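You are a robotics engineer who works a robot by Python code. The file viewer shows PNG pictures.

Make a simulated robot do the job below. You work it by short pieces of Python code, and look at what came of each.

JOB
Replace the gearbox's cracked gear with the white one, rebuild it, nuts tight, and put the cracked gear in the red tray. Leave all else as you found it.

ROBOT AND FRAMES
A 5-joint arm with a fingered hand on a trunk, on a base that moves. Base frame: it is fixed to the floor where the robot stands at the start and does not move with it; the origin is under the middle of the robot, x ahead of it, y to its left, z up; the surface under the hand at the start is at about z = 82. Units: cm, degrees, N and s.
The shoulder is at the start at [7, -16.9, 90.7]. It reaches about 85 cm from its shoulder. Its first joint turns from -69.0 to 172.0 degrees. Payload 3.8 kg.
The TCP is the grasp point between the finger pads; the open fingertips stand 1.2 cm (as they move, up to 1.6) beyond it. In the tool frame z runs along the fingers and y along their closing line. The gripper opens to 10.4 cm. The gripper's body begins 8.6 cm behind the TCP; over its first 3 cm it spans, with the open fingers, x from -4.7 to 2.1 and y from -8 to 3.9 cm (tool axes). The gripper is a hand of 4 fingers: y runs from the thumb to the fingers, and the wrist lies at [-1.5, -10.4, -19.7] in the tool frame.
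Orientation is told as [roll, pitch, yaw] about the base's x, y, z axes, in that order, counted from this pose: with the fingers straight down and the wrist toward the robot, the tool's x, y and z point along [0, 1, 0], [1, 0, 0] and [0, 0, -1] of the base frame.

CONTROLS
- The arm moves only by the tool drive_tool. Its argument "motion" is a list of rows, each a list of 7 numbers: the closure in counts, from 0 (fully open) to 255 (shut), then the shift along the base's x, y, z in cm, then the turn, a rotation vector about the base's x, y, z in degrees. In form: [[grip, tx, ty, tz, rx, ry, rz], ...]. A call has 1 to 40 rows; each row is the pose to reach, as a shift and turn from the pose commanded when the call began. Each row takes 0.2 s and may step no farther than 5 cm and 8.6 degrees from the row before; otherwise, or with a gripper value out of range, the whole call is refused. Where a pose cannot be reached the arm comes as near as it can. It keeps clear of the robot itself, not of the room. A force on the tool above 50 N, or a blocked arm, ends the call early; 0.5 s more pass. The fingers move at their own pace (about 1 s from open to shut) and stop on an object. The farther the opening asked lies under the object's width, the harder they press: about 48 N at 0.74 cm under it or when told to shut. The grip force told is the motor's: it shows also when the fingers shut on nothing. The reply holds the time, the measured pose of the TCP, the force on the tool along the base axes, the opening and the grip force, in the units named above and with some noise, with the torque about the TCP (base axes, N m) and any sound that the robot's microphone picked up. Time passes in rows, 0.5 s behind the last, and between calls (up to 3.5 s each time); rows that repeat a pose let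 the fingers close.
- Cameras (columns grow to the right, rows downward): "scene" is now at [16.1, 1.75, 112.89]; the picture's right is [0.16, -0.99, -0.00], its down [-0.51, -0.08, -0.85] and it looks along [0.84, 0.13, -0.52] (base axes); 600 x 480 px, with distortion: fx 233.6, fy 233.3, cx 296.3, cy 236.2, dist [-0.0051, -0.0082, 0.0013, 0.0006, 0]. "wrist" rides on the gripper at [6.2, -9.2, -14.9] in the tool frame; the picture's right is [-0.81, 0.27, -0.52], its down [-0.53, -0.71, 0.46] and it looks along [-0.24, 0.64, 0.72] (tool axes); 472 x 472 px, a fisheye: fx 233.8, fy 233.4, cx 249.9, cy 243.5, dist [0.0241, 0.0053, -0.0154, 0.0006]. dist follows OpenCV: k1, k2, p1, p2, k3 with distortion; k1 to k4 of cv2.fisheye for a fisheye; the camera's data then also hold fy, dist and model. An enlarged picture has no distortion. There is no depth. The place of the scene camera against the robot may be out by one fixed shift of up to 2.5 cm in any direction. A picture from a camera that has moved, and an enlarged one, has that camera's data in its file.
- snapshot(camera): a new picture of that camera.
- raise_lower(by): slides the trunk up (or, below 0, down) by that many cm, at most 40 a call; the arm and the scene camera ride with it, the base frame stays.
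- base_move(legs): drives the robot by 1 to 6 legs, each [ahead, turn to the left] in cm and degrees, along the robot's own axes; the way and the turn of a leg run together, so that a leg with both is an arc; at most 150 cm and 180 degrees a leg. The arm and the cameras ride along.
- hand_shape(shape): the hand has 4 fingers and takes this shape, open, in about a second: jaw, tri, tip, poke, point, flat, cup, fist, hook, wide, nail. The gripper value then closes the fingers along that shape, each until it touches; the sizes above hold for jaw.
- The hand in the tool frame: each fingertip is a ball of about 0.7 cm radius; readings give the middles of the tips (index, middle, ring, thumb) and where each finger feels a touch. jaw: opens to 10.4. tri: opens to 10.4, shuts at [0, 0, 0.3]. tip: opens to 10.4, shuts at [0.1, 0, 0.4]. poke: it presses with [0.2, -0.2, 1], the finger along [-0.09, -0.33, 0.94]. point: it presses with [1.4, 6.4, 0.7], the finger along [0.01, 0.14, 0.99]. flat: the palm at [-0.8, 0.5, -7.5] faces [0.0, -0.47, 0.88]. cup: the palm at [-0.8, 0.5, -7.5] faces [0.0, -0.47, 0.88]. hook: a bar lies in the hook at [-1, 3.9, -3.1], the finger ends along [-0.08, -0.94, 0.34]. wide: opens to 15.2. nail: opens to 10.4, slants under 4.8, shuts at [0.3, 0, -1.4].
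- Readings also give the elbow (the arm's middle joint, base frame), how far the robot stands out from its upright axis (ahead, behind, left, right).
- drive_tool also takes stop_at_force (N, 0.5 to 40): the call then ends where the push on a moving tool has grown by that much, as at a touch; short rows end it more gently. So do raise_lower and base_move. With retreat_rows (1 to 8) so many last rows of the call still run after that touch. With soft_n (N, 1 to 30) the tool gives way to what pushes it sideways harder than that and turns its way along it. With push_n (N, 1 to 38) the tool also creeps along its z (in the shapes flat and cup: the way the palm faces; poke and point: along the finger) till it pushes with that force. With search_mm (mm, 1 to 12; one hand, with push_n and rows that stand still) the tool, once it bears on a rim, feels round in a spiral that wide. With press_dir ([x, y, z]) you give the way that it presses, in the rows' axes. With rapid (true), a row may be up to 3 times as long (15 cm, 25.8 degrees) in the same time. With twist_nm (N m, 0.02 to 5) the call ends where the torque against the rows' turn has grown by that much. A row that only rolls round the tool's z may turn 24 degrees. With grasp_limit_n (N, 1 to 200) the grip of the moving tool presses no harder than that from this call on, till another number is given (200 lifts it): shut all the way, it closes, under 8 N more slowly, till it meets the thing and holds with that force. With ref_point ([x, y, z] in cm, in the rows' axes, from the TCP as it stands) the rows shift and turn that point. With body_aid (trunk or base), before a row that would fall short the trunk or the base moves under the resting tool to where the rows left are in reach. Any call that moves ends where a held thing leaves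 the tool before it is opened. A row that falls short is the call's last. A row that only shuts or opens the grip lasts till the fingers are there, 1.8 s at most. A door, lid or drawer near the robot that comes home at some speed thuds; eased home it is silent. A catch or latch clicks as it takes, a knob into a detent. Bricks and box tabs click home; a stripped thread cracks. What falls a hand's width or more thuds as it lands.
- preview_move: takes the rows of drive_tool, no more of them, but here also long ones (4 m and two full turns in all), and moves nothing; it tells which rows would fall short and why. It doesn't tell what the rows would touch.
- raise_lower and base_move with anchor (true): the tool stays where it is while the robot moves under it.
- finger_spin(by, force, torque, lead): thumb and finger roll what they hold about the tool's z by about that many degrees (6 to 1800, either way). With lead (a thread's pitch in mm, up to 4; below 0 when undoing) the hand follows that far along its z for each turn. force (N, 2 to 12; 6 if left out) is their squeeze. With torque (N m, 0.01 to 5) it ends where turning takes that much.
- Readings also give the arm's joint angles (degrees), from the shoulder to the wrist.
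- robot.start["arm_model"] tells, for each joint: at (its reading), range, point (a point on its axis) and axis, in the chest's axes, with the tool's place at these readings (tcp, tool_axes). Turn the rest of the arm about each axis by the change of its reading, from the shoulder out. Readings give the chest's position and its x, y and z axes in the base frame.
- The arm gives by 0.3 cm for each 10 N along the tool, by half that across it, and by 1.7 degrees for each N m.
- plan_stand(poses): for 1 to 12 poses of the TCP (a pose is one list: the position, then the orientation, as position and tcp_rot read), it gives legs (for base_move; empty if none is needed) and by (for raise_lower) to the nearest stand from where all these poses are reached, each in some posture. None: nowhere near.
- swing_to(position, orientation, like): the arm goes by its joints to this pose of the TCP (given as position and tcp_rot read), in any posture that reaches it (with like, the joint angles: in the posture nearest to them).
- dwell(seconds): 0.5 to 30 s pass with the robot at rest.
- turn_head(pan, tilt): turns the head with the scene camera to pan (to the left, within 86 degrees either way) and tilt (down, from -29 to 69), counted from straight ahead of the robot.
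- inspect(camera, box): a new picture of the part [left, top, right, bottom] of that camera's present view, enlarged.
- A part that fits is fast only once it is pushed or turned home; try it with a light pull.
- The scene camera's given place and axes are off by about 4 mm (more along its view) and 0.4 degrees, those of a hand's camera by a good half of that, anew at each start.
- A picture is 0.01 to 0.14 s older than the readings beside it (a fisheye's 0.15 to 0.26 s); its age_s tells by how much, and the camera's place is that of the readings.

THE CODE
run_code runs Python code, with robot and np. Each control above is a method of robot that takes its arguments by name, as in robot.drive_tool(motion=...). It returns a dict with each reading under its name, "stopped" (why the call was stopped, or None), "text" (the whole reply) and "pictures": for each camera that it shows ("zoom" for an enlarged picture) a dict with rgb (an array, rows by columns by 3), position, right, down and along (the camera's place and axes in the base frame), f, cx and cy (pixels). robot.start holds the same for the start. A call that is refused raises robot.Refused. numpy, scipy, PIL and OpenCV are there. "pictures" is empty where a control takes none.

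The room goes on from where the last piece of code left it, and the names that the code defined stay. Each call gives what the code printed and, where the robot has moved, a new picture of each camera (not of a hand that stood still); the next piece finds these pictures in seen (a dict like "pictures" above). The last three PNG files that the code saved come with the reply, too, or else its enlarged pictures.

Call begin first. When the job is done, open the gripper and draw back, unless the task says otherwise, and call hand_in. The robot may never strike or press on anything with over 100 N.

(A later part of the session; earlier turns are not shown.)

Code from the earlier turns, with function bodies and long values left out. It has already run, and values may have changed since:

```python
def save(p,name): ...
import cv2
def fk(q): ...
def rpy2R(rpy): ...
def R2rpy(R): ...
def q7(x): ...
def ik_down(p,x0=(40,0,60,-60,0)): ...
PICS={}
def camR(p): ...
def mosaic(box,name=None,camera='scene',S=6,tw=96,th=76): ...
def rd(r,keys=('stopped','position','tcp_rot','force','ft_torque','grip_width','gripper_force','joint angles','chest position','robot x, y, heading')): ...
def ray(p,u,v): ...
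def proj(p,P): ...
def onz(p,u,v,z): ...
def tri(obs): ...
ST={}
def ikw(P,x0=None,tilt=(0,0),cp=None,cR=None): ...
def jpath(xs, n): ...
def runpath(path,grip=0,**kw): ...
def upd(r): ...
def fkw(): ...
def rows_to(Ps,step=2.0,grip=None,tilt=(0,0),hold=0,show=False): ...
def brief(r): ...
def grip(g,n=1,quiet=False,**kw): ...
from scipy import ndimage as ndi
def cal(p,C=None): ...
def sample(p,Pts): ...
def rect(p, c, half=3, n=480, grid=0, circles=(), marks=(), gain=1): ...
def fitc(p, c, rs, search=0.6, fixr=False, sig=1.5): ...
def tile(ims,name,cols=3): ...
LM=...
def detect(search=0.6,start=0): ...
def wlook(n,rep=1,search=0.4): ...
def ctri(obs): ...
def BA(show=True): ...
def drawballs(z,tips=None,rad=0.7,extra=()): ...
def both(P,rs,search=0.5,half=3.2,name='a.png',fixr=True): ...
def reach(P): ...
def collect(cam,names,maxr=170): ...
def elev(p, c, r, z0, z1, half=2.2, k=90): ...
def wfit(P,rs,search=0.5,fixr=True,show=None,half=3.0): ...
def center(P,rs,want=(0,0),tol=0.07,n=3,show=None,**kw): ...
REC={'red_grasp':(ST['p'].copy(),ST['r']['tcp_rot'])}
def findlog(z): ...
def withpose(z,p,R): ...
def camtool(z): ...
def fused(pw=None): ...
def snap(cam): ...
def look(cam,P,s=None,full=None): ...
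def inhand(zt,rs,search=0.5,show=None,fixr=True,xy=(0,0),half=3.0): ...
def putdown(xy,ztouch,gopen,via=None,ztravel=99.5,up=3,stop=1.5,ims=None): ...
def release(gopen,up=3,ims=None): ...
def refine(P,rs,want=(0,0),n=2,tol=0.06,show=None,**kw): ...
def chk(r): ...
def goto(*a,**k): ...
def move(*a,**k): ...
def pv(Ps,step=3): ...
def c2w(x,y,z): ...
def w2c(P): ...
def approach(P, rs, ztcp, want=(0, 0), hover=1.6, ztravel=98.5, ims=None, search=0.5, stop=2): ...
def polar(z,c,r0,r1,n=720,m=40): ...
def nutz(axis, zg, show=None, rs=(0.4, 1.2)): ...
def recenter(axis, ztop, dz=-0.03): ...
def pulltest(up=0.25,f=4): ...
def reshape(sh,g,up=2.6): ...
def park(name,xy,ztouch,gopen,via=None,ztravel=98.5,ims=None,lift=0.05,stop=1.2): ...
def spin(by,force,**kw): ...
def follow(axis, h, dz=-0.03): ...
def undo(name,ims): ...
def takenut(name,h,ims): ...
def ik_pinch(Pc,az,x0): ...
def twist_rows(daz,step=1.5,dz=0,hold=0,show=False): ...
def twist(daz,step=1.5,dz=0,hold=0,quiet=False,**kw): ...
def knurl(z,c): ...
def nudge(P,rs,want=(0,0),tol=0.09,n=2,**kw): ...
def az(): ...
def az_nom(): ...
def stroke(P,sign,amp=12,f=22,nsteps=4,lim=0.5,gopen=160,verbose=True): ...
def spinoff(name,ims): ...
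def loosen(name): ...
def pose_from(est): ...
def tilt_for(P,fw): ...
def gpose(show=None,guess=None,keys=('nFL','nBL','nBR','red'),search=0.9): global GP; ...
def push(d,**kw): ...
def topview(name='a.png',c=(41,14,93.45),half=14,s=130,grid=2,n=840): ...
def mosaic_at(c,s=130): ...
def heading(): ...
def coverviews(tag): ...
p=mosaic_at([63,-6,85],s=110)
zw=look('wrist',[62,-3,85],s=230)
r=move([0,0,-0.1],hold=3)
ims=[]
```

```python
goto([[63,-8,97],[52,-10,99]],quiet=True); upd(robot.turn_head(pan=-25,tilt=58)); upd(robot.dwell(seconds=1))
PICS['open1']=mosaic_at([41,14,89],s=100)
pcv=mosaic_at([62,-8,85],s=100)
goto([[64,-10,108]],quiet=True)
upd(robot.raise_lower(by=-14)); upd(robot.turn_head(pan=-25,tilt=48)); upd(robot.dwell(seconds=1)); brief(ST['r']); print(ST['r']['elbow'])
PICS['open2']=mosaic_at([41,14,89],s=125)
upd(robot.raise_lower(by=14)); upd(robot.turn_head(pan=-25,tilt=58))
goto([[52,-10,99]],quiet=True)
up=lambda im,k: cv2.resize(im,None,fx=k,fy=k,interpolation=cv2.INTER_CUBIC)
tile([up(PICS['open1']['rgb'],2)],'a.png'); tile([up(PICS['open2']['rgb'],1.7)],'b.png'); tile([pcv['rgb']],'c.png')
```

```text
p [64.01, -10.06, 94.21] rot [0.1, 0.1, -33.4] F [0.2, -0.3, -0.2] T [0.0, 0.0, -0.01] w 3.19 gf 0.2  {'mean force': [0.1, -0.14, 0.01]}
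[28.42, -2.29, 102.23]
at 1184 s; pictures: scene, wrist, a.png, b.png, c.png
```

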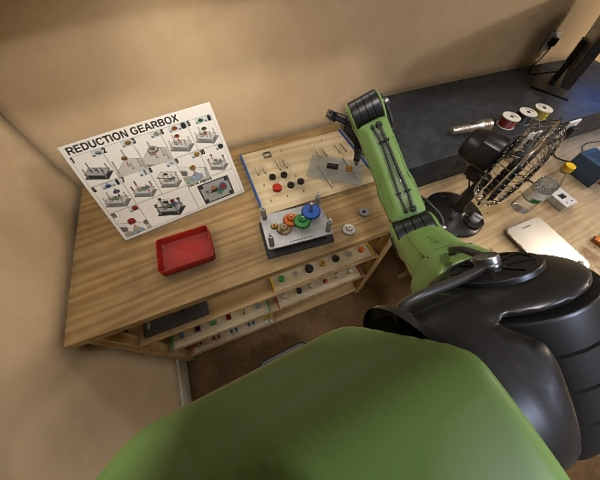

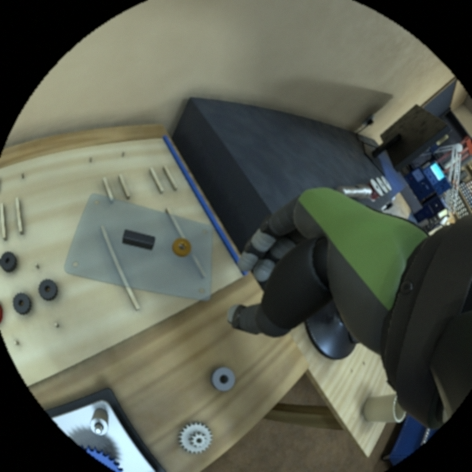

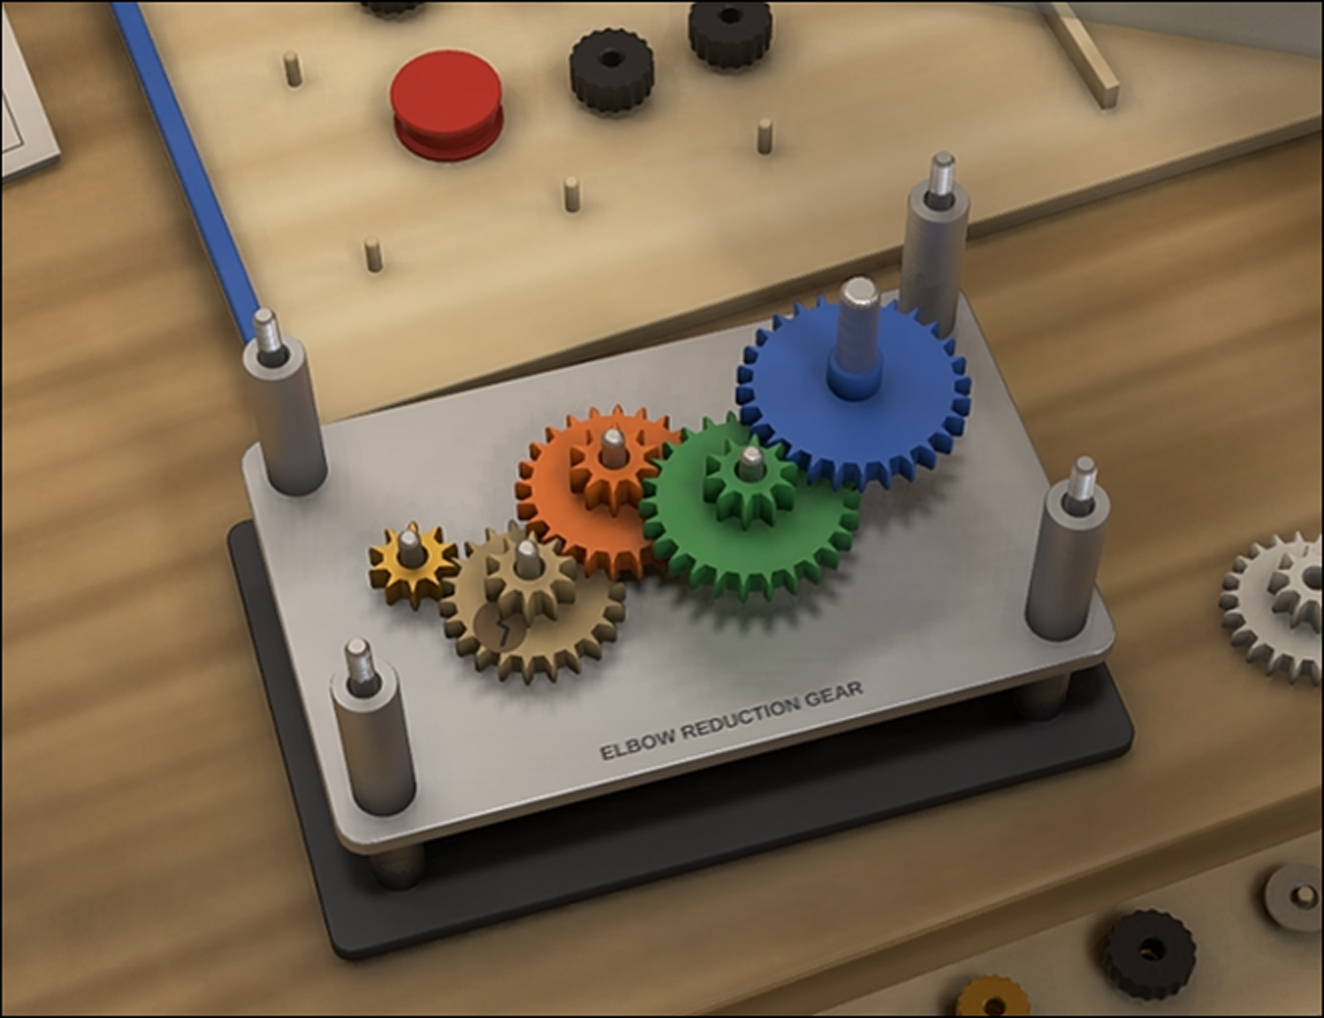

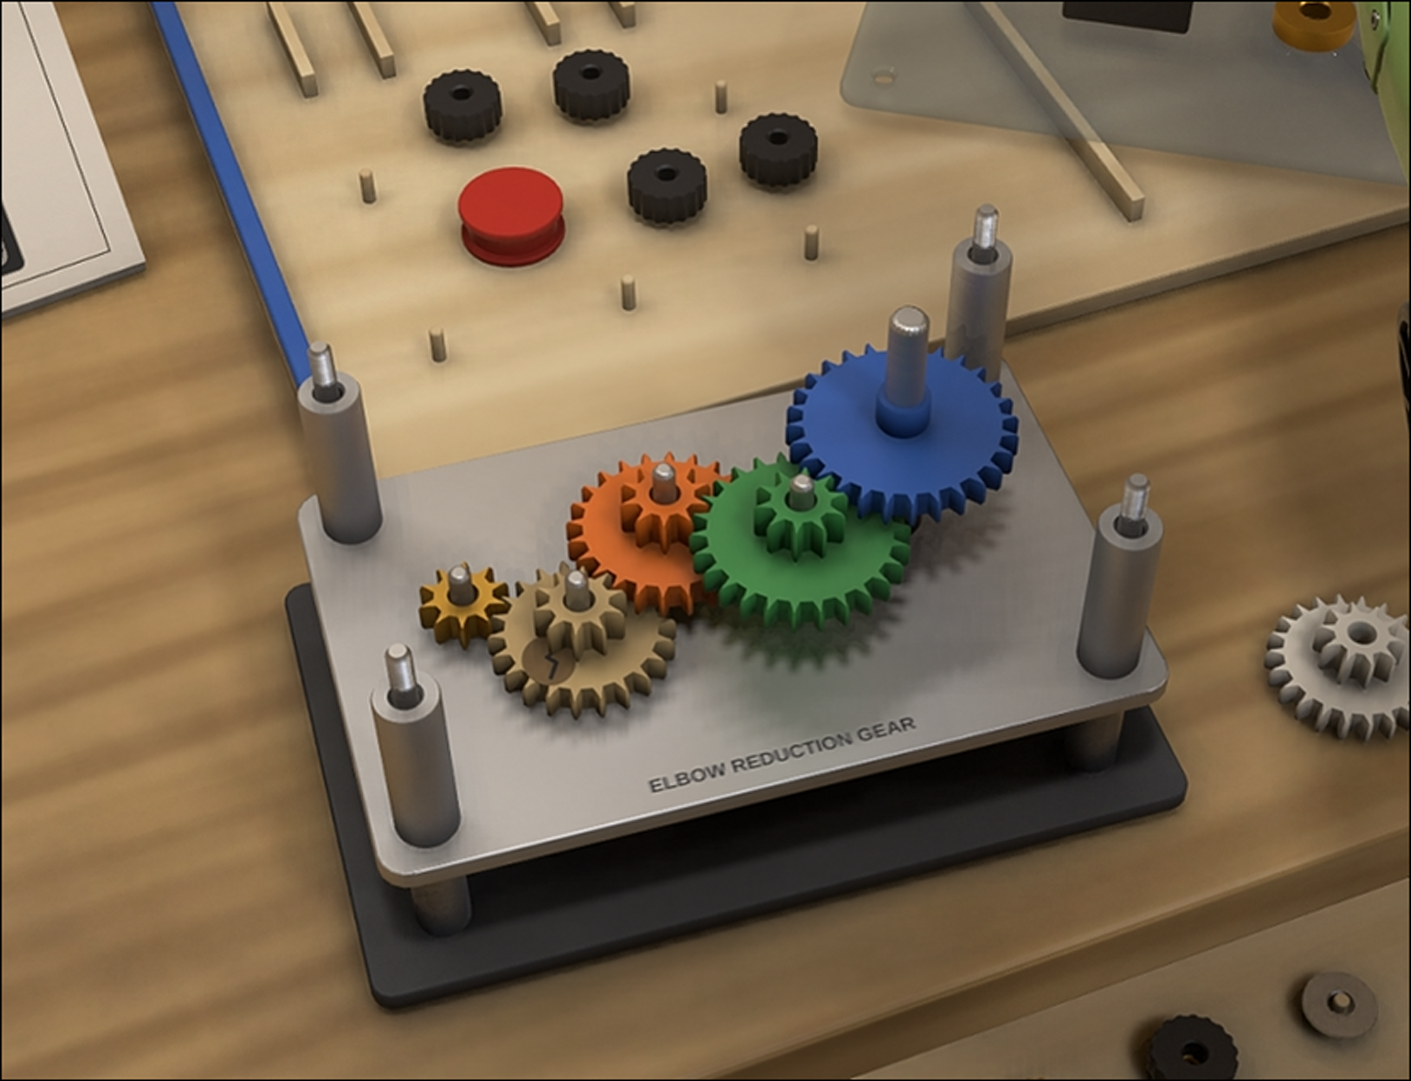

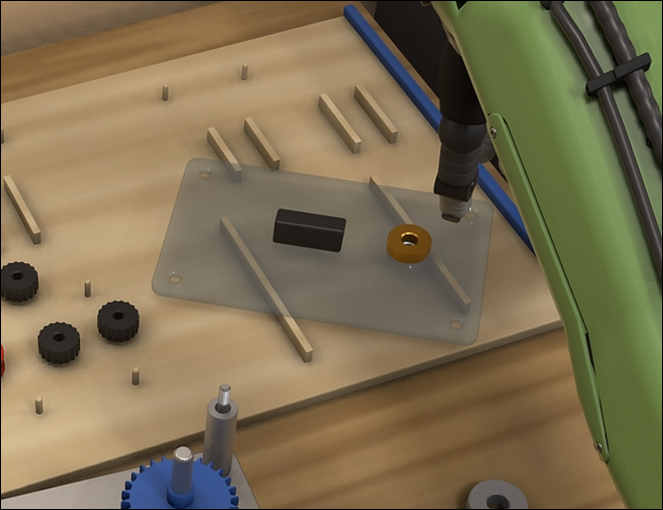

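```python
def t2(a,b): return ctri([('open1',(a[0]+.5)/2-.5,(a[1]+.5)/2-.5),('open2',(b[0]+.5)/1.7-.5,(b[1]+.5)/1.7-.5)])
for k,a,b in (('pinY',(409,537),(458,572)),('pinW',(527,547),(576,577)),('pinO',(613,435),(663,470)),('pinG',(752,454),(801,481)),('shaft',(859,290),(908,319)),('FL',(357,646),(398,651)),('BL',(263,315),(318,347)),('BR',(943,159),(986,211)),('FR',(1085,464),(1138,481))):
    print(k,t2(a,b))
PIN={'Y':np.array([41.35,20.55]),'W':np.array([40.1,17.65]),'O':np.array([42.2,14.85]),'G':np.array([39.9,11.85]),'B':np.array([41.8,8.6])}
ims=[]
for n in ('open1','open2'):
    for k,zz in (('W',89.1),('O',90.15),('G',91.15),('B',91.05)):
        ims.append(rect(PICS[n],[*PIN[k],zz],half=3.6,n=450,grid=1))
tile(ims,'a.png',4)
```

```text
pinY (array([41.72, 20.28, 88.98]), np.float64(0.004061831273275959))
pinW (array([40.04, 17.59, 89.84]), np.float64(0.002504222664227623))
pinO (array([42.19, 14.8 , 90.66]), np.float64(9.669671114470513e-05))
pinG (array([39.88, 11.89, 91.82]), np.float64(0.007329050155646909))
shaft (array([42.08,  8.58, 94.37]), np.float64(0.012882100216525375))
FL (array([36.  , 22.35, 93.42]), np.float64(0.010955309872369702))
BL (array([46.07, 22.57, 93.38]), np.float64(0.01137248889685571))
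BR (array([46.31,  4.99, 93.46]), np.float64(0.002411046416406342))
FR (array([36.32,  4.76, 93.45]), np.float64(0.00697233190341699))
at 1184 s; pictures: a.png
```

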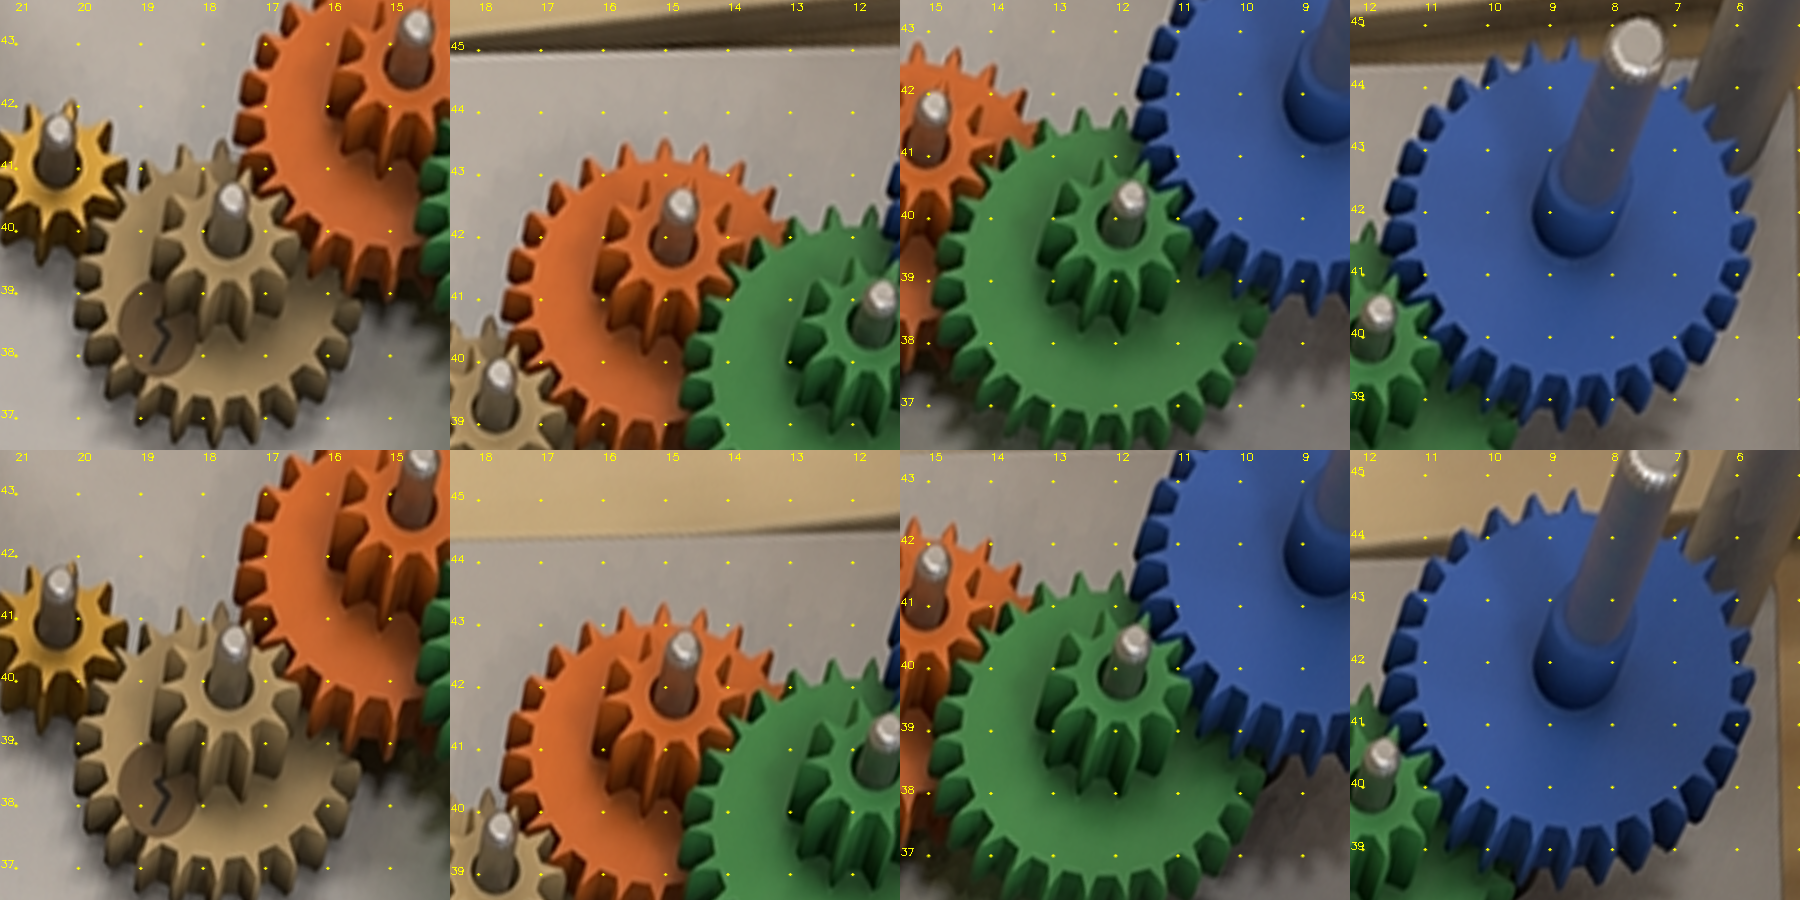

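```python
from scipy.optimize import minimize
def outline(N,rr,rt,wb=0.62,wt=0.08):
    # sample points and normals of the top face's outline, phase 0 = tooth on +x
    pit=2*np.pi/N; pts=[];ns=[]
    pol=lambda r,a: np.array([r*np.cos(a),r*np.sin(a)])
    for k in range(N):
        a=k*pit
        segs=[(pol(rr,a-wb*pit/2),pol(rt,a-wt*pit/2),3),(pol(rt,a+wt*pit/2),pol(rr,a+wb*pit/2),3),(pol(rr,a+wb*pit/2),pol(rr,a+pit-wb*pit/2),2)]
        for A,B,m in segs:
            d=(B-A)/np.linalg.norm(B-A)
            for s in (np.arange(m)+.5)/m: pts.append(A+(B-A)*s); ns.append([d[1],-d[0]])
    return np.array(pts),np.array(ns)
def fitgear(p,c,N,rr,rt,search=0.3,wb=0.62,sig=1.6,bore=0):
    p=cal(p); half=rt+search+0.2; res=0.0175; n=int(2*half/res)+1
    g=np.linspace(-half,half,n); X,Y=np.meshgrid(c[0]+g,c[1]+g,indexing='ij'); res=g[1]-g[0]
    im=np.log(sample(p,np.stack([X,Y,np.full_like(X,c[2])],-1)).astype(np.float32)+15)
    gx=ndi.gaussian_filter(im,(sig,sig,0),order=(1,0,0)); gy=ndi.gaussian_filter(im,(sig,sig,0),order=(0,1,0))
    Jxx=(gx*gx).sum(-1); Jxy=(gx*gy).sum(-1); Jyy=(gy*gy).sum(-1)
    P0,N0=outline(N,rr,rt,wb)
    if bore:
        A=np.linspace(0,2*np.pi,30,endpoint=False); U=np.c_[np.cos(A),np.sin(A)]; P0=np.vstack([P0,bore*U]); N0=np.vstack([N0,U])
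    def sc(dx,dy,ph,order=1):
        cs,sn=np.cos(ph),np.sin(ph); Rm=np.array([[cs,-sn],[sn,cs]]); P=P0@Rm.T; Nn=N0@Rm.T
        I=(np.add.outer(dx,P[:,0])+half)/res; J=(np.add.outer(dy,P[:,1])+half)/res
        m=lambda M: ndi.map_coordinates(M,[I,J],order=order,mode='nearest')
        e=np.maximum(m(Jxx)*Nn[:,0]**2+2*m(Jxy)*Nn[:,0]*Nn[:,1]+m(Jyy)*Nn[:,1]**2,0)
        return (e**0.25).mean(-1)
    d=np.arange(-search,search+1e-6,0.035); DX,DY=np.meshgrid(d,d,indexing='ij'); best=(-1,)
    for ph in np.arange(14)/14*2*np.pi/N:
        S=sc(DX.ravel(),DY.ravel(),ph,0); i=S.argmax()
        if S[i]>best[0]: best=(S[i],DX.ravel()[i],DY.ravel()[i],ph*rt)
    x0=np.array(best[1:]); o=minimize(lambda x:-sc(x[:1],x[1:2],x[2]/rt)[0],x0,method='Nelder-Mead',options=dict(initial_simplex=np.vstack([x0,x0+0.02*np.eye(3)]),xatol=1e-3,fatol=1e-5))
    ph=np.degrees(o.x[2]/rt)%(360/N); C=np.array([c[0]+o.x[0],c[1]+o.x[1],c[2]])
    cs,sn=np.cos(np.radians(ph)),np.sin(np.radians(ph)); pts=P0@np.array([[cs,-sn],[sn,cs]]).T+C[:2]
    return C,ph,-o.fun,pts
def drawfit(p,C,pts,half=3.3,n=450,gain=1.2):
    im=rect(p,C,half=half,n=n,gain=gain); k=(n-1)/(2*half)
    for x,y in pts: cv2.circle(im,(int((C[1]+half-y)*k*16),int((C[0]+half-x)*k*16)),12,(0,255,255),-1,cv2.LINE_AA,4)
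    return im
PIN={'Y':np.array([41.72,20.28]),'W':np.array([40.04,17.59]),'O':np.array([42.19,14.8]),'G':np.array([39.88,11.89]),'B':np.array([42.0,8.6])}
p=PICS['open2']
for k,zz,Ns in (('W',87.95,(22,)),('O',88.9,(24,25,26)),('G',89.9,(26,27,28)),('B',90.9,(28,29,30))):
    for N in Ns:
        res=[(fitgear(p,[*PIN[k],zz],N,rr,rr+0.38,search=0.25),rr) for rr in (N*0.1-0.3,N*0.1-0.25,N*0.1-0.2,N*0.1-0.15)]
        b=max(res,key=lambda a:a[0][2]); print(k,N,'root',round(b[1],2),b[0][0],round(b[0][1],1),round(b[0][2],3))
```

```text
W 22 root 1.95 [39.97 17.58 87.95] 15.4 0.402
O 24 root 2.15 [42.   14.81 88.9 ] 13.3 0.37
O 25 root 2.2 [42.01 14.73 88.9 ] 2.4 0.328
O 26 root 2.3 [42.   14.62 88.9 ] 5.7 0.292
G 26 root 2.35 [40.01 11.86 89.9 ] 8.1 0.392
G 27 root 2.4 [40.1  11.81 89.9 ] 0.1 0.339
G 28 root 2.5 [40.09 11.69 89.9 ] 2.9 0.287
B 28 root 2.55 [42.02  8.57 90.9 ] 0.2 0.42
B 29 root 2.6 [42.1   8.51 90.9 ] 5.0 0.344
B 30 root 2.7 [42.21  8.55 90.9 ] 11.6 0.296
at 1184 s; pictures: none, as the robot has not moved
```

```python
GE={'Yp':(10,0.75,1.13),'Ww':(22,1.95,2.33),'Wp':(10,0.75,1.13),'Ow':(24,2.15,2.53),'Op':(10,0.75,1.13),'Gw':(26,2.35,2.73),'Gp':(10,0.75,1.13),'Bw':(28,2.55,2.93)}
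ZG={'Yp':88.1,'Ww':87.9,'Wp':89.1,'Ow':88.85,'Op':90.0,'Gw':89.9,'Gp':91.1,'Bw':90.9}
ims=[]; PH0={}
for k,(N,rr,rt) in GE.items():
    obs=[]; phs=[]
    for n in ('open1','open2'):
        C,ph,s,pts=fitgear(PICS[n],[*PIN[k[0]],ZG[k]],N,rr,rt,search=0.35,bore=0.39 if k[1]=='p' else 0); obs.append((cal(PICS[n]),*proj(cal(PICS[n]),C)[0])); phs.append(ph)
        if n=='open2': ims.append(drawfit(PICS[n],C,pts,half=rt+0.5,n=400))
        print(k,n,C,round(ph,1),round(s,3))
    print('  ->',tri(obs)); PH0[k]=phs[1]
tile(ims,'a.png',4)
```

```text
Yp open1 [41.75 20.27 88.1 ] 23.4 0.56
Yp open2 [41.73 20.25 88.1 ] 23.4 0.526
  -> (array([41.82, 20.25, 87.99]), np.float64(0.010397013432614384))
Ww open1 [40.01 17.58 87.9 ] 15.3 0.403
Ww open2 [40.   17.56 87.9 ] 15.3 0.404
  -> (array([40.03, 17.57, 87.87]), np.float64(0.010797157760102065))
Wp open1 [39.95 17.6  89.1 ] 18.3 0.485
Wp open2 [39.93 17.58 89.1 ] 18.1 0.462
  -> (array([40.02, 17.58, 89.  ]), np.float64(0.011107165948104188))
Ow open1 [42.04 14.83 88.85] 13.3 0.384
Ow open2 [42.04 14.81 88.85] 13.3 0.371
  -> (array([42.02, 14.82, 88.87]), np.float64(0.010180274967237293))
Op open1 [42.01 14.85 90.  ] 20.5 0.472
Op open2 [42.01 14.83 90.  ] 20.3 0.461
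  -> (array([42.01, 14.84, 90.01]), np.float64(0.012568058315098857))
Gw open1 [40.01 11.87 89.9 ] 7.9 0.397
Gw open2 [40.01 11.86 89.9 ] 8.1 0.392
  -> (array([39.98, 11.87, 89.93]), np.float64(0.006647811558091522))
Gp open1 [39.94 11.9  91.1 ] 13.5 0.481
Gp open2 [39.92 11.88 91.1 ] 13.6 0.476
  -> (array([39.98, 11.87, 91.04]), np.float64(0.010151968689792776))
Bw open1 [42.02  8.59 90.9 ] 12.8 0.418
Bw open2 [42.02  8.57 90.9 ] 0.1 0.42
  -> (array([41.98,  8.59, 90.95]), np.float64(0.006492701176113459))
at 1184 s; pictures: a.png
```

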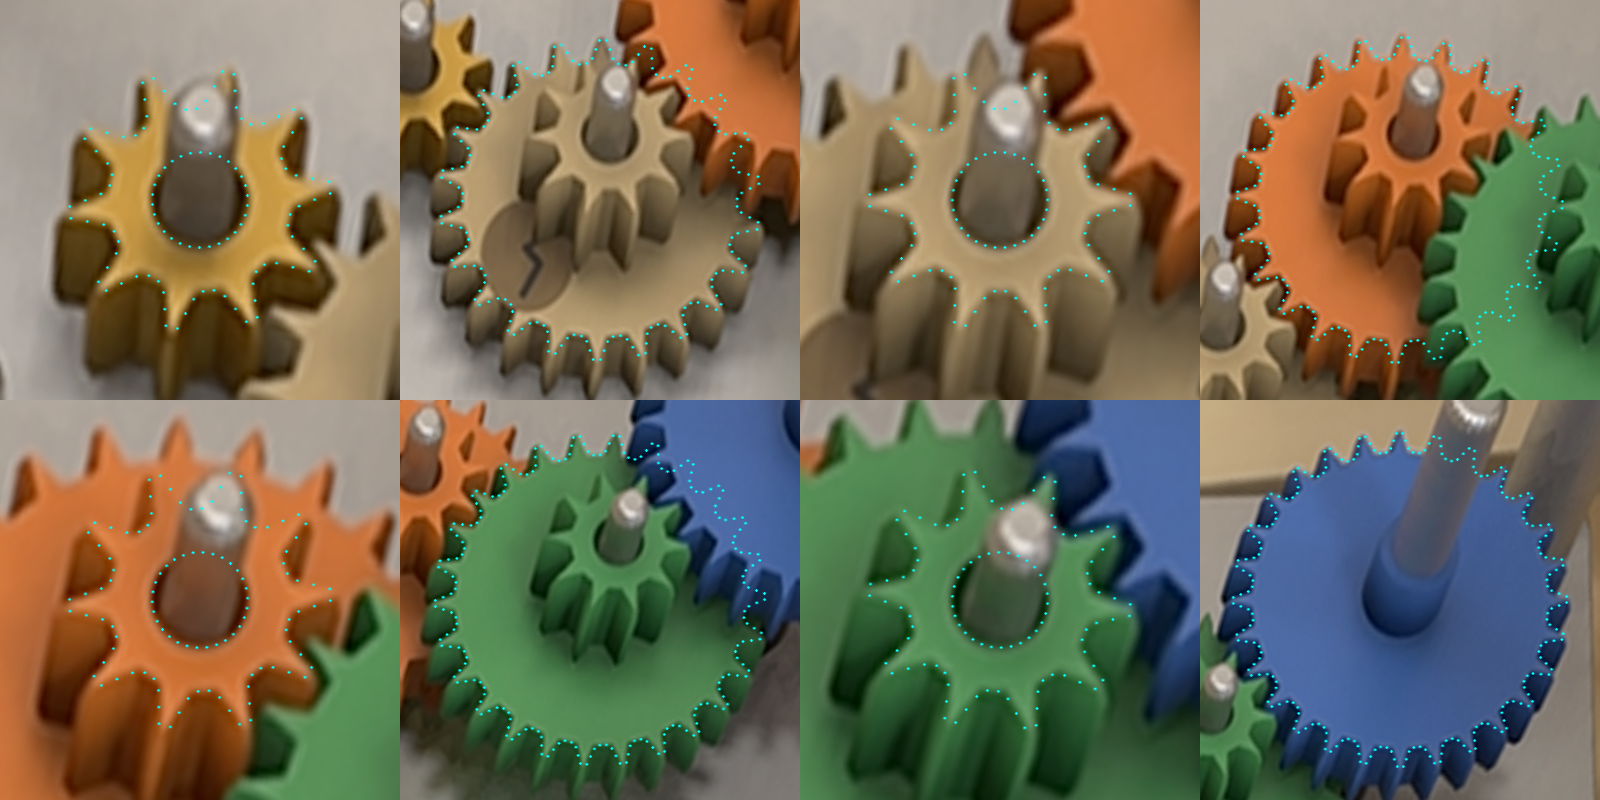

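```python
PIN={'Y':np.array([41.8,20.25]),'W':np.array([40.02,17.57]),'O':np.array([42.02,14.82]),'G':np.array([39.99,11.87]),'B':np.array([42.0,8.59])}
ZG={'Yp':88.03,'Ww':87.87,'Wp':89.03,'Ow':88.87,'Op':90.03,'Gw':89.9,'Gp':91.05,'Bw':90.92}
def wgear(k,P,show=None,search=0.4,s=None,cam='wrist',wait=True):
    if wait: upd(robot.dwell(seconds=0.5))
    N,rr,rt=GE[k]; P=np.array(P,float)
    z=look(cam,P,s=(110 if k[1]=='w' else 80) if (s is None and cam=='wrist') else s)
    C,ph,sc,pts=fitgear(z,P,N,rr,rt,search=search,bore=0.39 if k[1]=='p' else 0); t=z['tR'].T@(C-z['tcp'])
    print(cam,k,C,'ph %.1f sc %.2f'%(ph,sc),'tool',t,'yaw %.1f'%R2rpy(z['tR'])[2])
    if show is not None: show.append(drawfit(z,C,pts,half=max(rt+0.6,2.8),n=470))
    return C,ph,t,z
def goat(k,P,ztcp,want=(0,0.05),hover=None,ztravel=98.5,show=None,stop=1.5):
    P=np.array(P,float); hover=ztcp+2.2 if hover is None else hover
    pts=([[ST['p'][0],ST['p'][1],ztravel]] if ST['p'][2]<ztravel-1 else [])+[[P[0],P[1],ztravel]] if ztravel else []
    r=goto(pts+[[P[0],P[1],hover]],step=1.5,quiet=True)
    if r['stopped']: brief(r); raise Exception('stopped')
    C,ph,t,z=wgear(k,P,show)
    e=z['tR']@np.array([t[0]-want[0],t[1]-want[1],0]); assert np.linalg.norm(e)<0.7
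    r=move([[e[0],e[1],-0.2],[e[0],e[1],ztcp-z['tcp'][2]]],step=0.2,stop_at_force=stop,tilt=(0,0))
    C,ph,t,z=wgear(k,P)
    e=z['tR']@np.array([t[0]-want[0],t[1]-want[1],0]); e[2]=0
    if np.linalg.norm(e)>0.12: move(e*0.8,quiet=True); C,ph,t,z=wgear(k,P)
    return C,ph,t,z
grip(190,quiet=True); ims=[]
C,ph,t,z=goat('Bw',[*PIN['B'],ZG['Bw']],92.85,want=(0,0.15),hover=96.3,show=ims)
r=grip(255,n=5,grasp_limit_n=12); print(r['fingertips'])
C,ph,t,z=wgear('Bw',[*PIN['B'],ZG['Bw']],ims); REC['B_grasp']=(z['tcp'],z['tR'],t,ph); ims.append(drawballs(look('wrist',ST['p'])))
tile(ims,'a.png')
```

```text
wrist Bw [42.03  8.63 90.92] ph 0.3 sc 0.35 tool [ 0.03 -0.03  5.41] yaw -12.2
p [41.85, 8.54, 92.78] rot [0.0, -0.1, -10.7] F [-0.3, 0.6, 0.3] T [0.01, 0.01, -0.02] w 2.55 gf 0.0  
wrist Bw [41.98  8.57 90.92] ph 12.8 sc 0.30 tool [0.03 0.12 1.86] yaw -10.8
p [41.89, 8.59, 92.99] rot [0.0, -0.2, -10.9] F [-0.3, -4.0, 4.0] T [-0.01, -0.06, -0.01] w 0.0 gf 11.8  {'mean force': [0.63, -0.49, 1.6], 'touch': [[0.71, 0.37, 0.74], [-0.33, 0.04, 0.81], None, [0.0, -0.43, 0.35]]}
[[1.13, 0.59, 0.43], [-0.91, 0.16, 0.2], [-2.5, -0.5, -6.46], [0.03, -0.92, 0.32]]
wrist Bw [42.    8.6  90.92] ph 2.5 sc 0.30 tool [0.11 0.13 2.  ] yaw -10.8
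at 1197 s; pictures: scene, wrist, a.png
```

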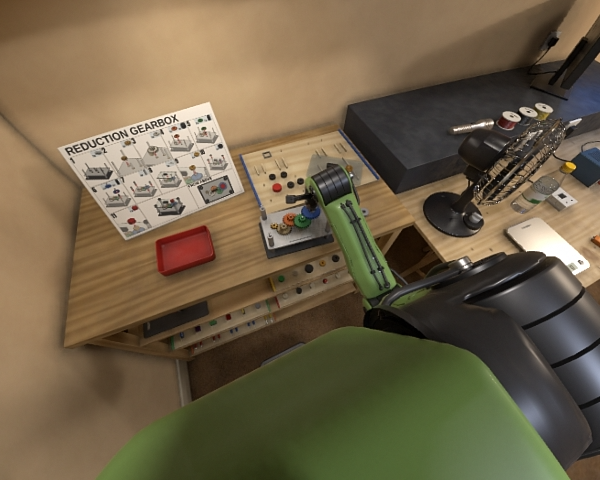

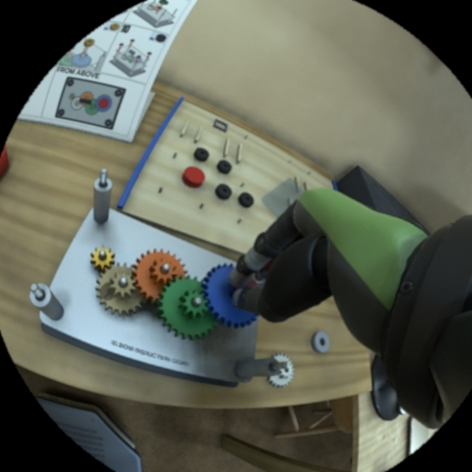

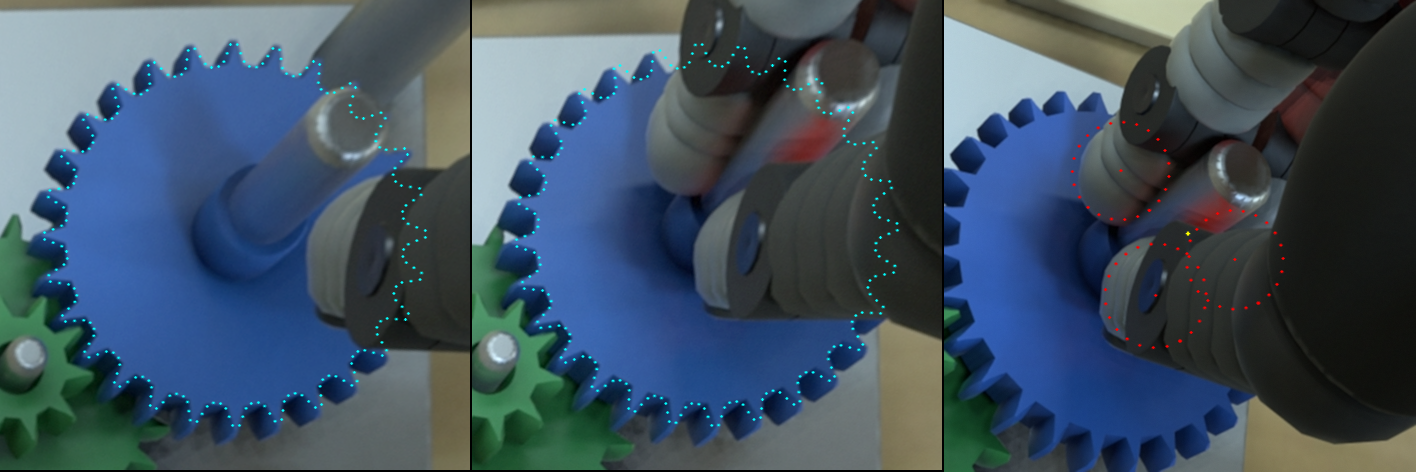

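```python
r=grip(190,n=2); r=move([0,0,0.8],quiet=True); r=grip(86,n=2); print(r['fingertips'])
ims=[]
C,ph,t,z=goat('Bw',[*PIN['B'],ZG['Bw']],91.15,want=(0,0.03),hover=93.4,ztravel=None,show=ims)
r=grip(255,n=5,grasp_limit_n=12); print(r['fingertips'])
C,ph,t,z=wgear('Bw',[*PIN['B'],ZG['Bw']],ims); REC['B_grasp']=(z['tcp'],z['tR'],t,ph); ims.append(drawballs(look('wrist',ST['p'],s=140)))
tile(ims,'a.png')
```

```text
p [41.84, 8.64, 92.89] rot [-0.1, 0.0, -10.8] F [-0.4, -0.3, -0.7] T [-0.02, 0.01, 0.02] w 2.74 gf 0.0  {'mean force': [0.23, -0.51, 1.02]}
p [41.83, 8.6, 93.57] rot [-0.2, -0.1, -10.8] F [0.4, -0.1, -0.6] T [0.0, 0.0, 0.01] w 6.89 gf 0.1  {'mean force': [-0.14, 0.25, 0.22]}
[[0.89, 4.08, 0.39], [-1.0, 4.1, 0.43], [-2.54, -0.65, -5.54], [-0.01, -4.22, 0.29]]
wrist Bw [41.96  8.67 90.92] ph 2.2 sc 0.33 tool [-0.04 -0.13  2.49] yaw -11.2
p [41.98, 8.6, 91.1] rot [0.2, 0.2, -10.6] F [-0.6, -0.3, -0.7] T [0.01, 0.01, 0.01] w 6.89 gf 0.1  
wrist Bw [41.99  8.59 90.92] ph 2.4 sc 0.30 tool [0.02 0.03 0.24] yaw -10.6
p [41.88, 8.54, 91.17] rot [0.2, 0.2, -10.6] F [2.0, -3.1, 0.5] T [-0.02, -0.04, -0.01] w 5.1 gf 12.4  {'mean force': [0.5, -1.08, -0.13], 'touch': [[0.75, 2.9, 0.44], [-0.69, 2.81, 0.37], None, [0.11, -3.03, 0.3]]}
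[[0.92, 3.29, 0.39], [-0.97, 3.13, 0.39], [-2.51, -0.52, -6.45], [-0.06, -3.42, 0.32]]
wrist Bw [41.98  8.64 90.92] ph 1.3 sc 0.30 tool [0.15 0.05 0.23] yaw -10.6
at 1208 s; pictures: scene, wrist, a.png
```

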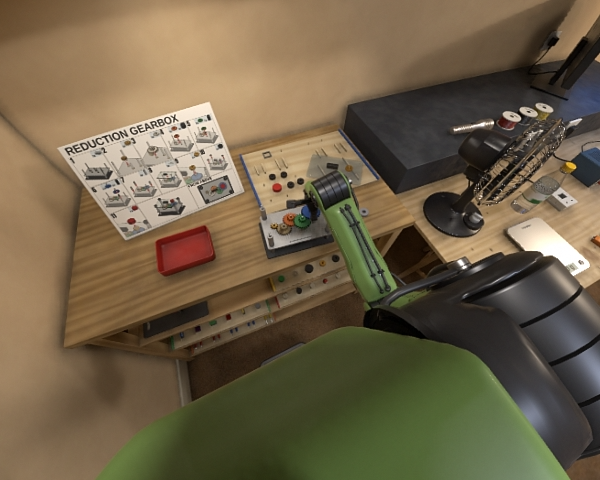

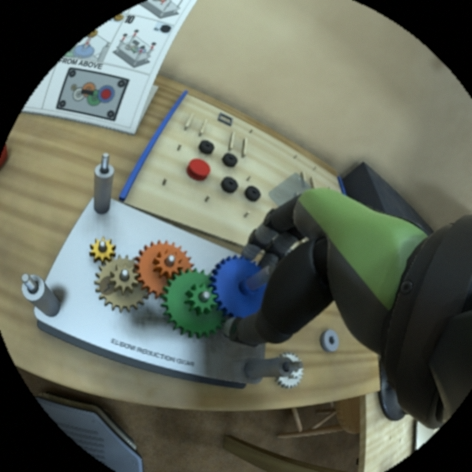

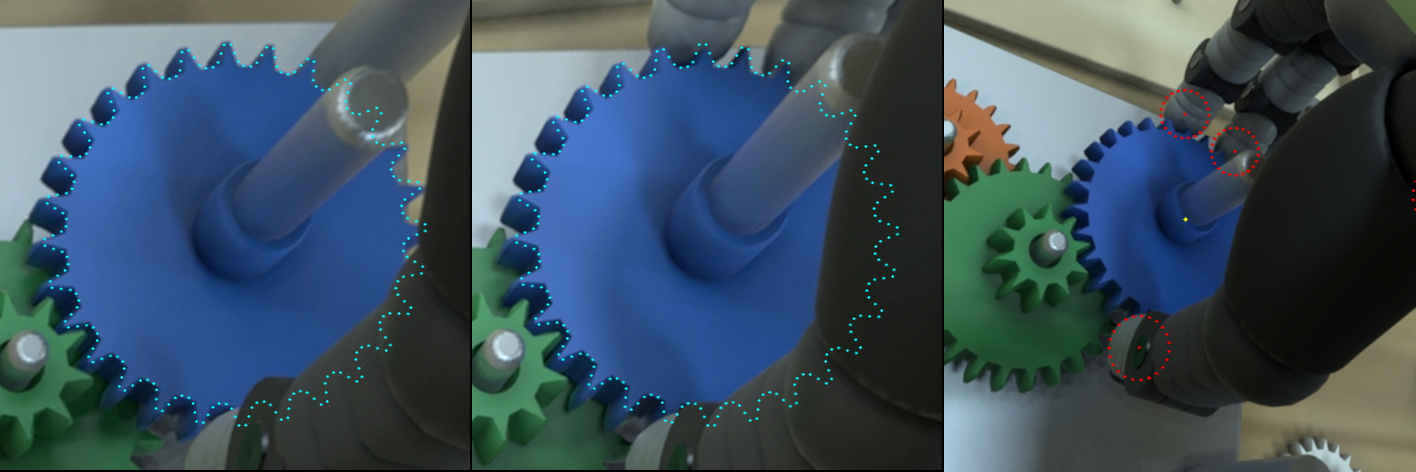

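```python
def held(k,zt,show=None,xy=(0,0),search=0.4):
    upd(robot.dwell(seconds=0.5)); p,R=fused()
    return wgear(k,p+R@np.array([xy[0],xy[1],zt]),show,search=search,wait=False)
r=move([0.03,-0.08,0],hold=3)
ims=[]
r=move([0,0,1.0],step=0.1,stop_at_force=4,tilt=(0,0),hold=2); held('Bw',0.23,ims)
if not r['stopped']:
    r=move([0,0,2.5],step=0.15,stop_at_force=4,tilt=(0,0),hold=2); held('Bw',0.23,ims)
ims.append(look('wrist',[*PIN['B'],90],s=110)['rgb'])
tile(ims,'a.png')
```

```text
p [41.9, 8.5, 91.16] rot [0.2, 0.2, -10.6] F [0.4, -2.1, 0.5] T [0.02, -0.01, -0.01] w 5.07 gf 12.4  {'mean force': [0.3, -3.12, 0.23], 'touch': [[0.8, 2.97, 0.4], [-0.7, 2.79, 0.3], None, [0.26, -2.97, 0.27]]}
p [42.02, 8.54, 92.01] rot [0.1, 0.2, -10.7] F [2.0, -4.7, -1.7] T [-0.04, 0.0, 0.0] w 5.06 gf 12.0  {'mean force': [1.45, -3.39, -1.44], 'touch': [[0.9, 2.95, 0.33], [-0.63, 2.83, 0.4], None, [0.07, -2.97, 0.28]]}
wrist Bw [42.02  8.67 91.75] ph 1.4 sc 0.28 tool [ 0.22 -0.01  0.23] yaw -10.7
p [41.98, 8.58, 94.63] rot [-0.3, -0.1, -11.4] F [0.0, -0.2, -0.2] T [0.02, 0.0, 0.02] w 4.95 gf 12.2  {'mean force': [0.14, -0.23, -0.18], 'touch': [[0.97, 2.89, 0.34], [-0.61, 2.67, 0.43], None, [-0.03, -2.88, 0.32]]}
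wrist Bw [41.96  8.99 94.43] ph 4.8 sc 0.28 tool [ 0.45 -0.05  0.23] yaw -11.4
at 1216 s; pictures: scene, wrist, a.png
```

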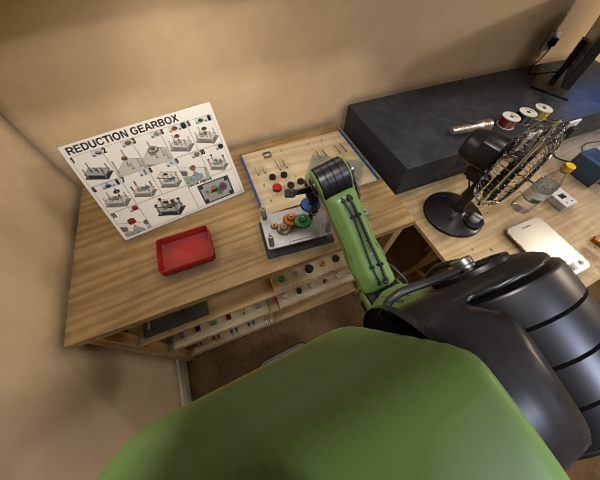

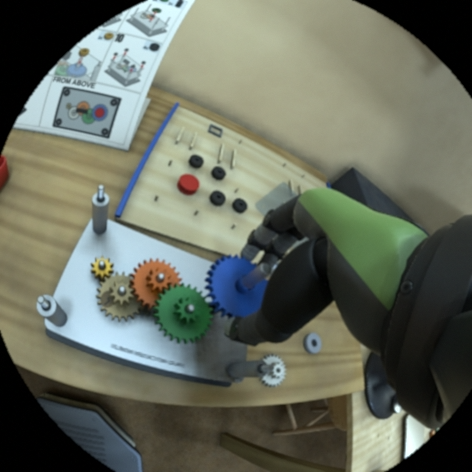

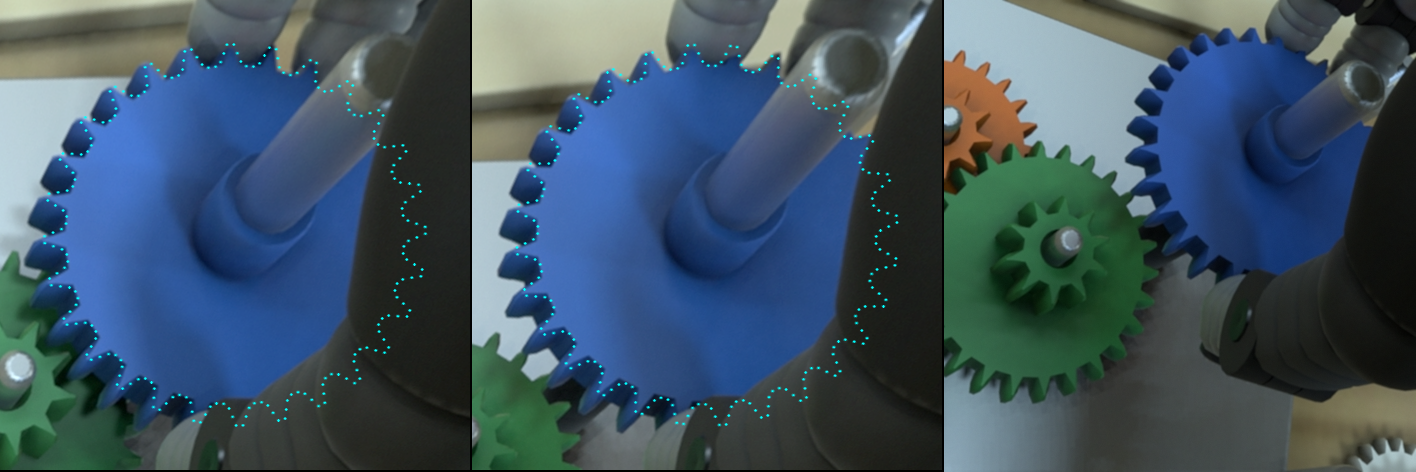

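```python
WA=LM['washer'][0].copy()
r=goto([[42,8.5,97],[45,-2,96.5],[44,-10,91],[42.9,-11,88.5]],step=1.5)
ims=[]; C,ph,t,z=held('Bw',0.23,ims,xy=(0.45,0))
c,tw,zw=wfit(WA,[1.67,0.66],show=ims)
tile(ims,'a.png')
```

```text
p [42.99, -11.05, 88.51] rot [0.1, 0.1, -59.8] F [-0.9, 0.6, 0.0] T [-0.02, -0.01, -0.01] w 4.91 gf 11.7  {'touch': [[0.9, 2.96, 0.36], [-0.69, 2.69, 0.43], None, [0.14, -3.0, 0.31]]}
wrist Bw [ 43.36 -10.74  88.25] ph 6.8 sc 0.23 tool [ 0.51 -0.09  0.23] yaw -59.8
wrist fit [ 42.57 -10.65  82.95] [1.67 0.66] 0.35 tool [-0.15 -0.55  5.53]
at 1222 s; pictures: scene, wrist, a.png
```

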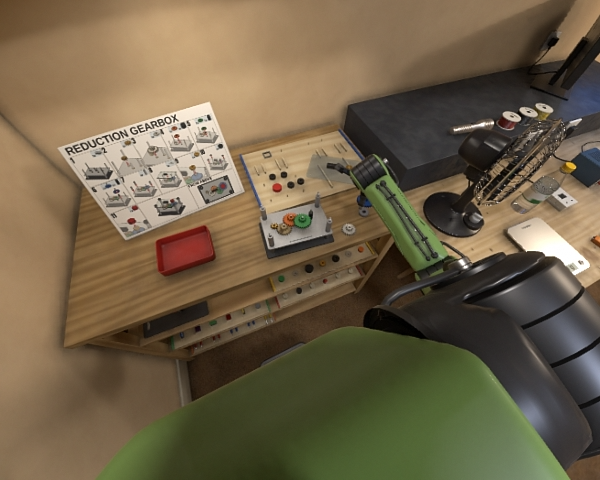

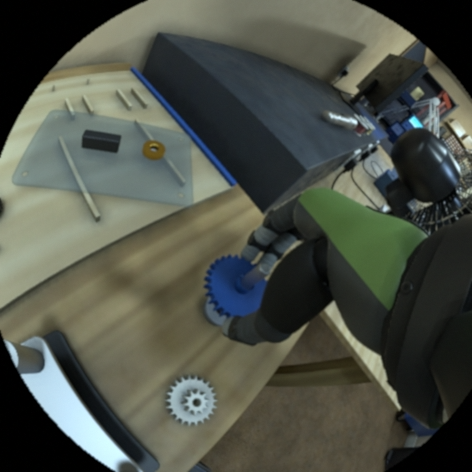

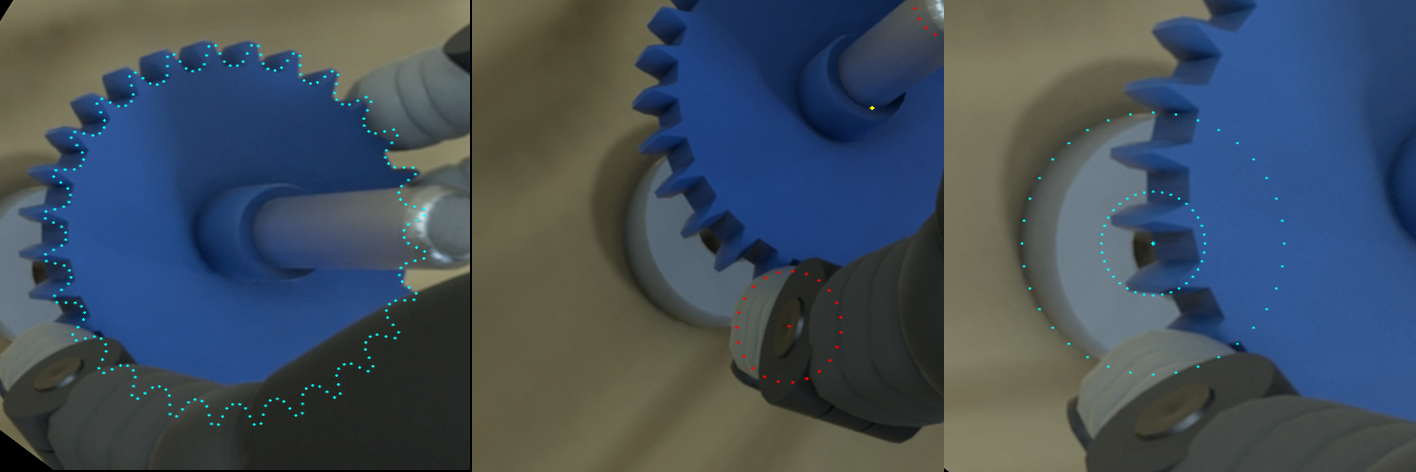

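```python
r=move([[-0.72,-0.3,-0.5],[-0.72,-0.3,-3.2]],step=0.5,tilt=(0,0),stop_at_force=2)
ims=[]; C,ph,t,z=held('Bw',0.23,ims,xy=(0.45,0))
r=move([42.62-C[0],-11.02-C[1],-0.2],quiet=True)
r=move([0,0,-1.6],step=0.1,tilt=(0,0),stop_at_force=1.5)
C,ph,t,z=held('Bw',0.23,ims,xy=(0.45,0))
tile(ims,'a.png')
```

```text
p [42.16, -11.36, 85.36] rot [0.0, -0.2, -56.3] F [-0.2, -0.1, -0.4] T [0.01, -0.02, 0.0] w 4.91 gf 11.8  {'touch': [[0.89, 2.9, 0.37], [-0.69, 2.55, 0.42], None, [0.07, -3.0, 0.3]]}
wrist Bw [ 42.54 -11.06  85.15] ph 10.1 sc 0.23 tool [ 0.51 -0.09  0.23] yaw -56.4
p [42.12, -11.3, 83.95] rot [0.1, 0.0, -54.1] F [-0.3, 0.8, 1.1] T [0.03, -0.05, 0.0] w 4.91 gf 11.7 STOP:stopped in row 15: the force on the tool changed by as much as was asked; the commanded pose now lies on the row's line, as far along as the tool got {'touch': [[0.9, 2.96, 0.42], [-0.65, 2.6, 0.34], None, [0.16, -3.05, 0.35]], 'stopped in row 15': "the force on the tool changed by as much as was asked; the commanded pose now lies on the row's line, as far along as the tool got"}
wrist Bw [ 42.62 -10.98  83.68] ph 12.7 sc 0.24 tool [ 0.49 -0.02  0.23] yaw -53.6
at 1229 s; pictures: scene, wrist, a.png
```

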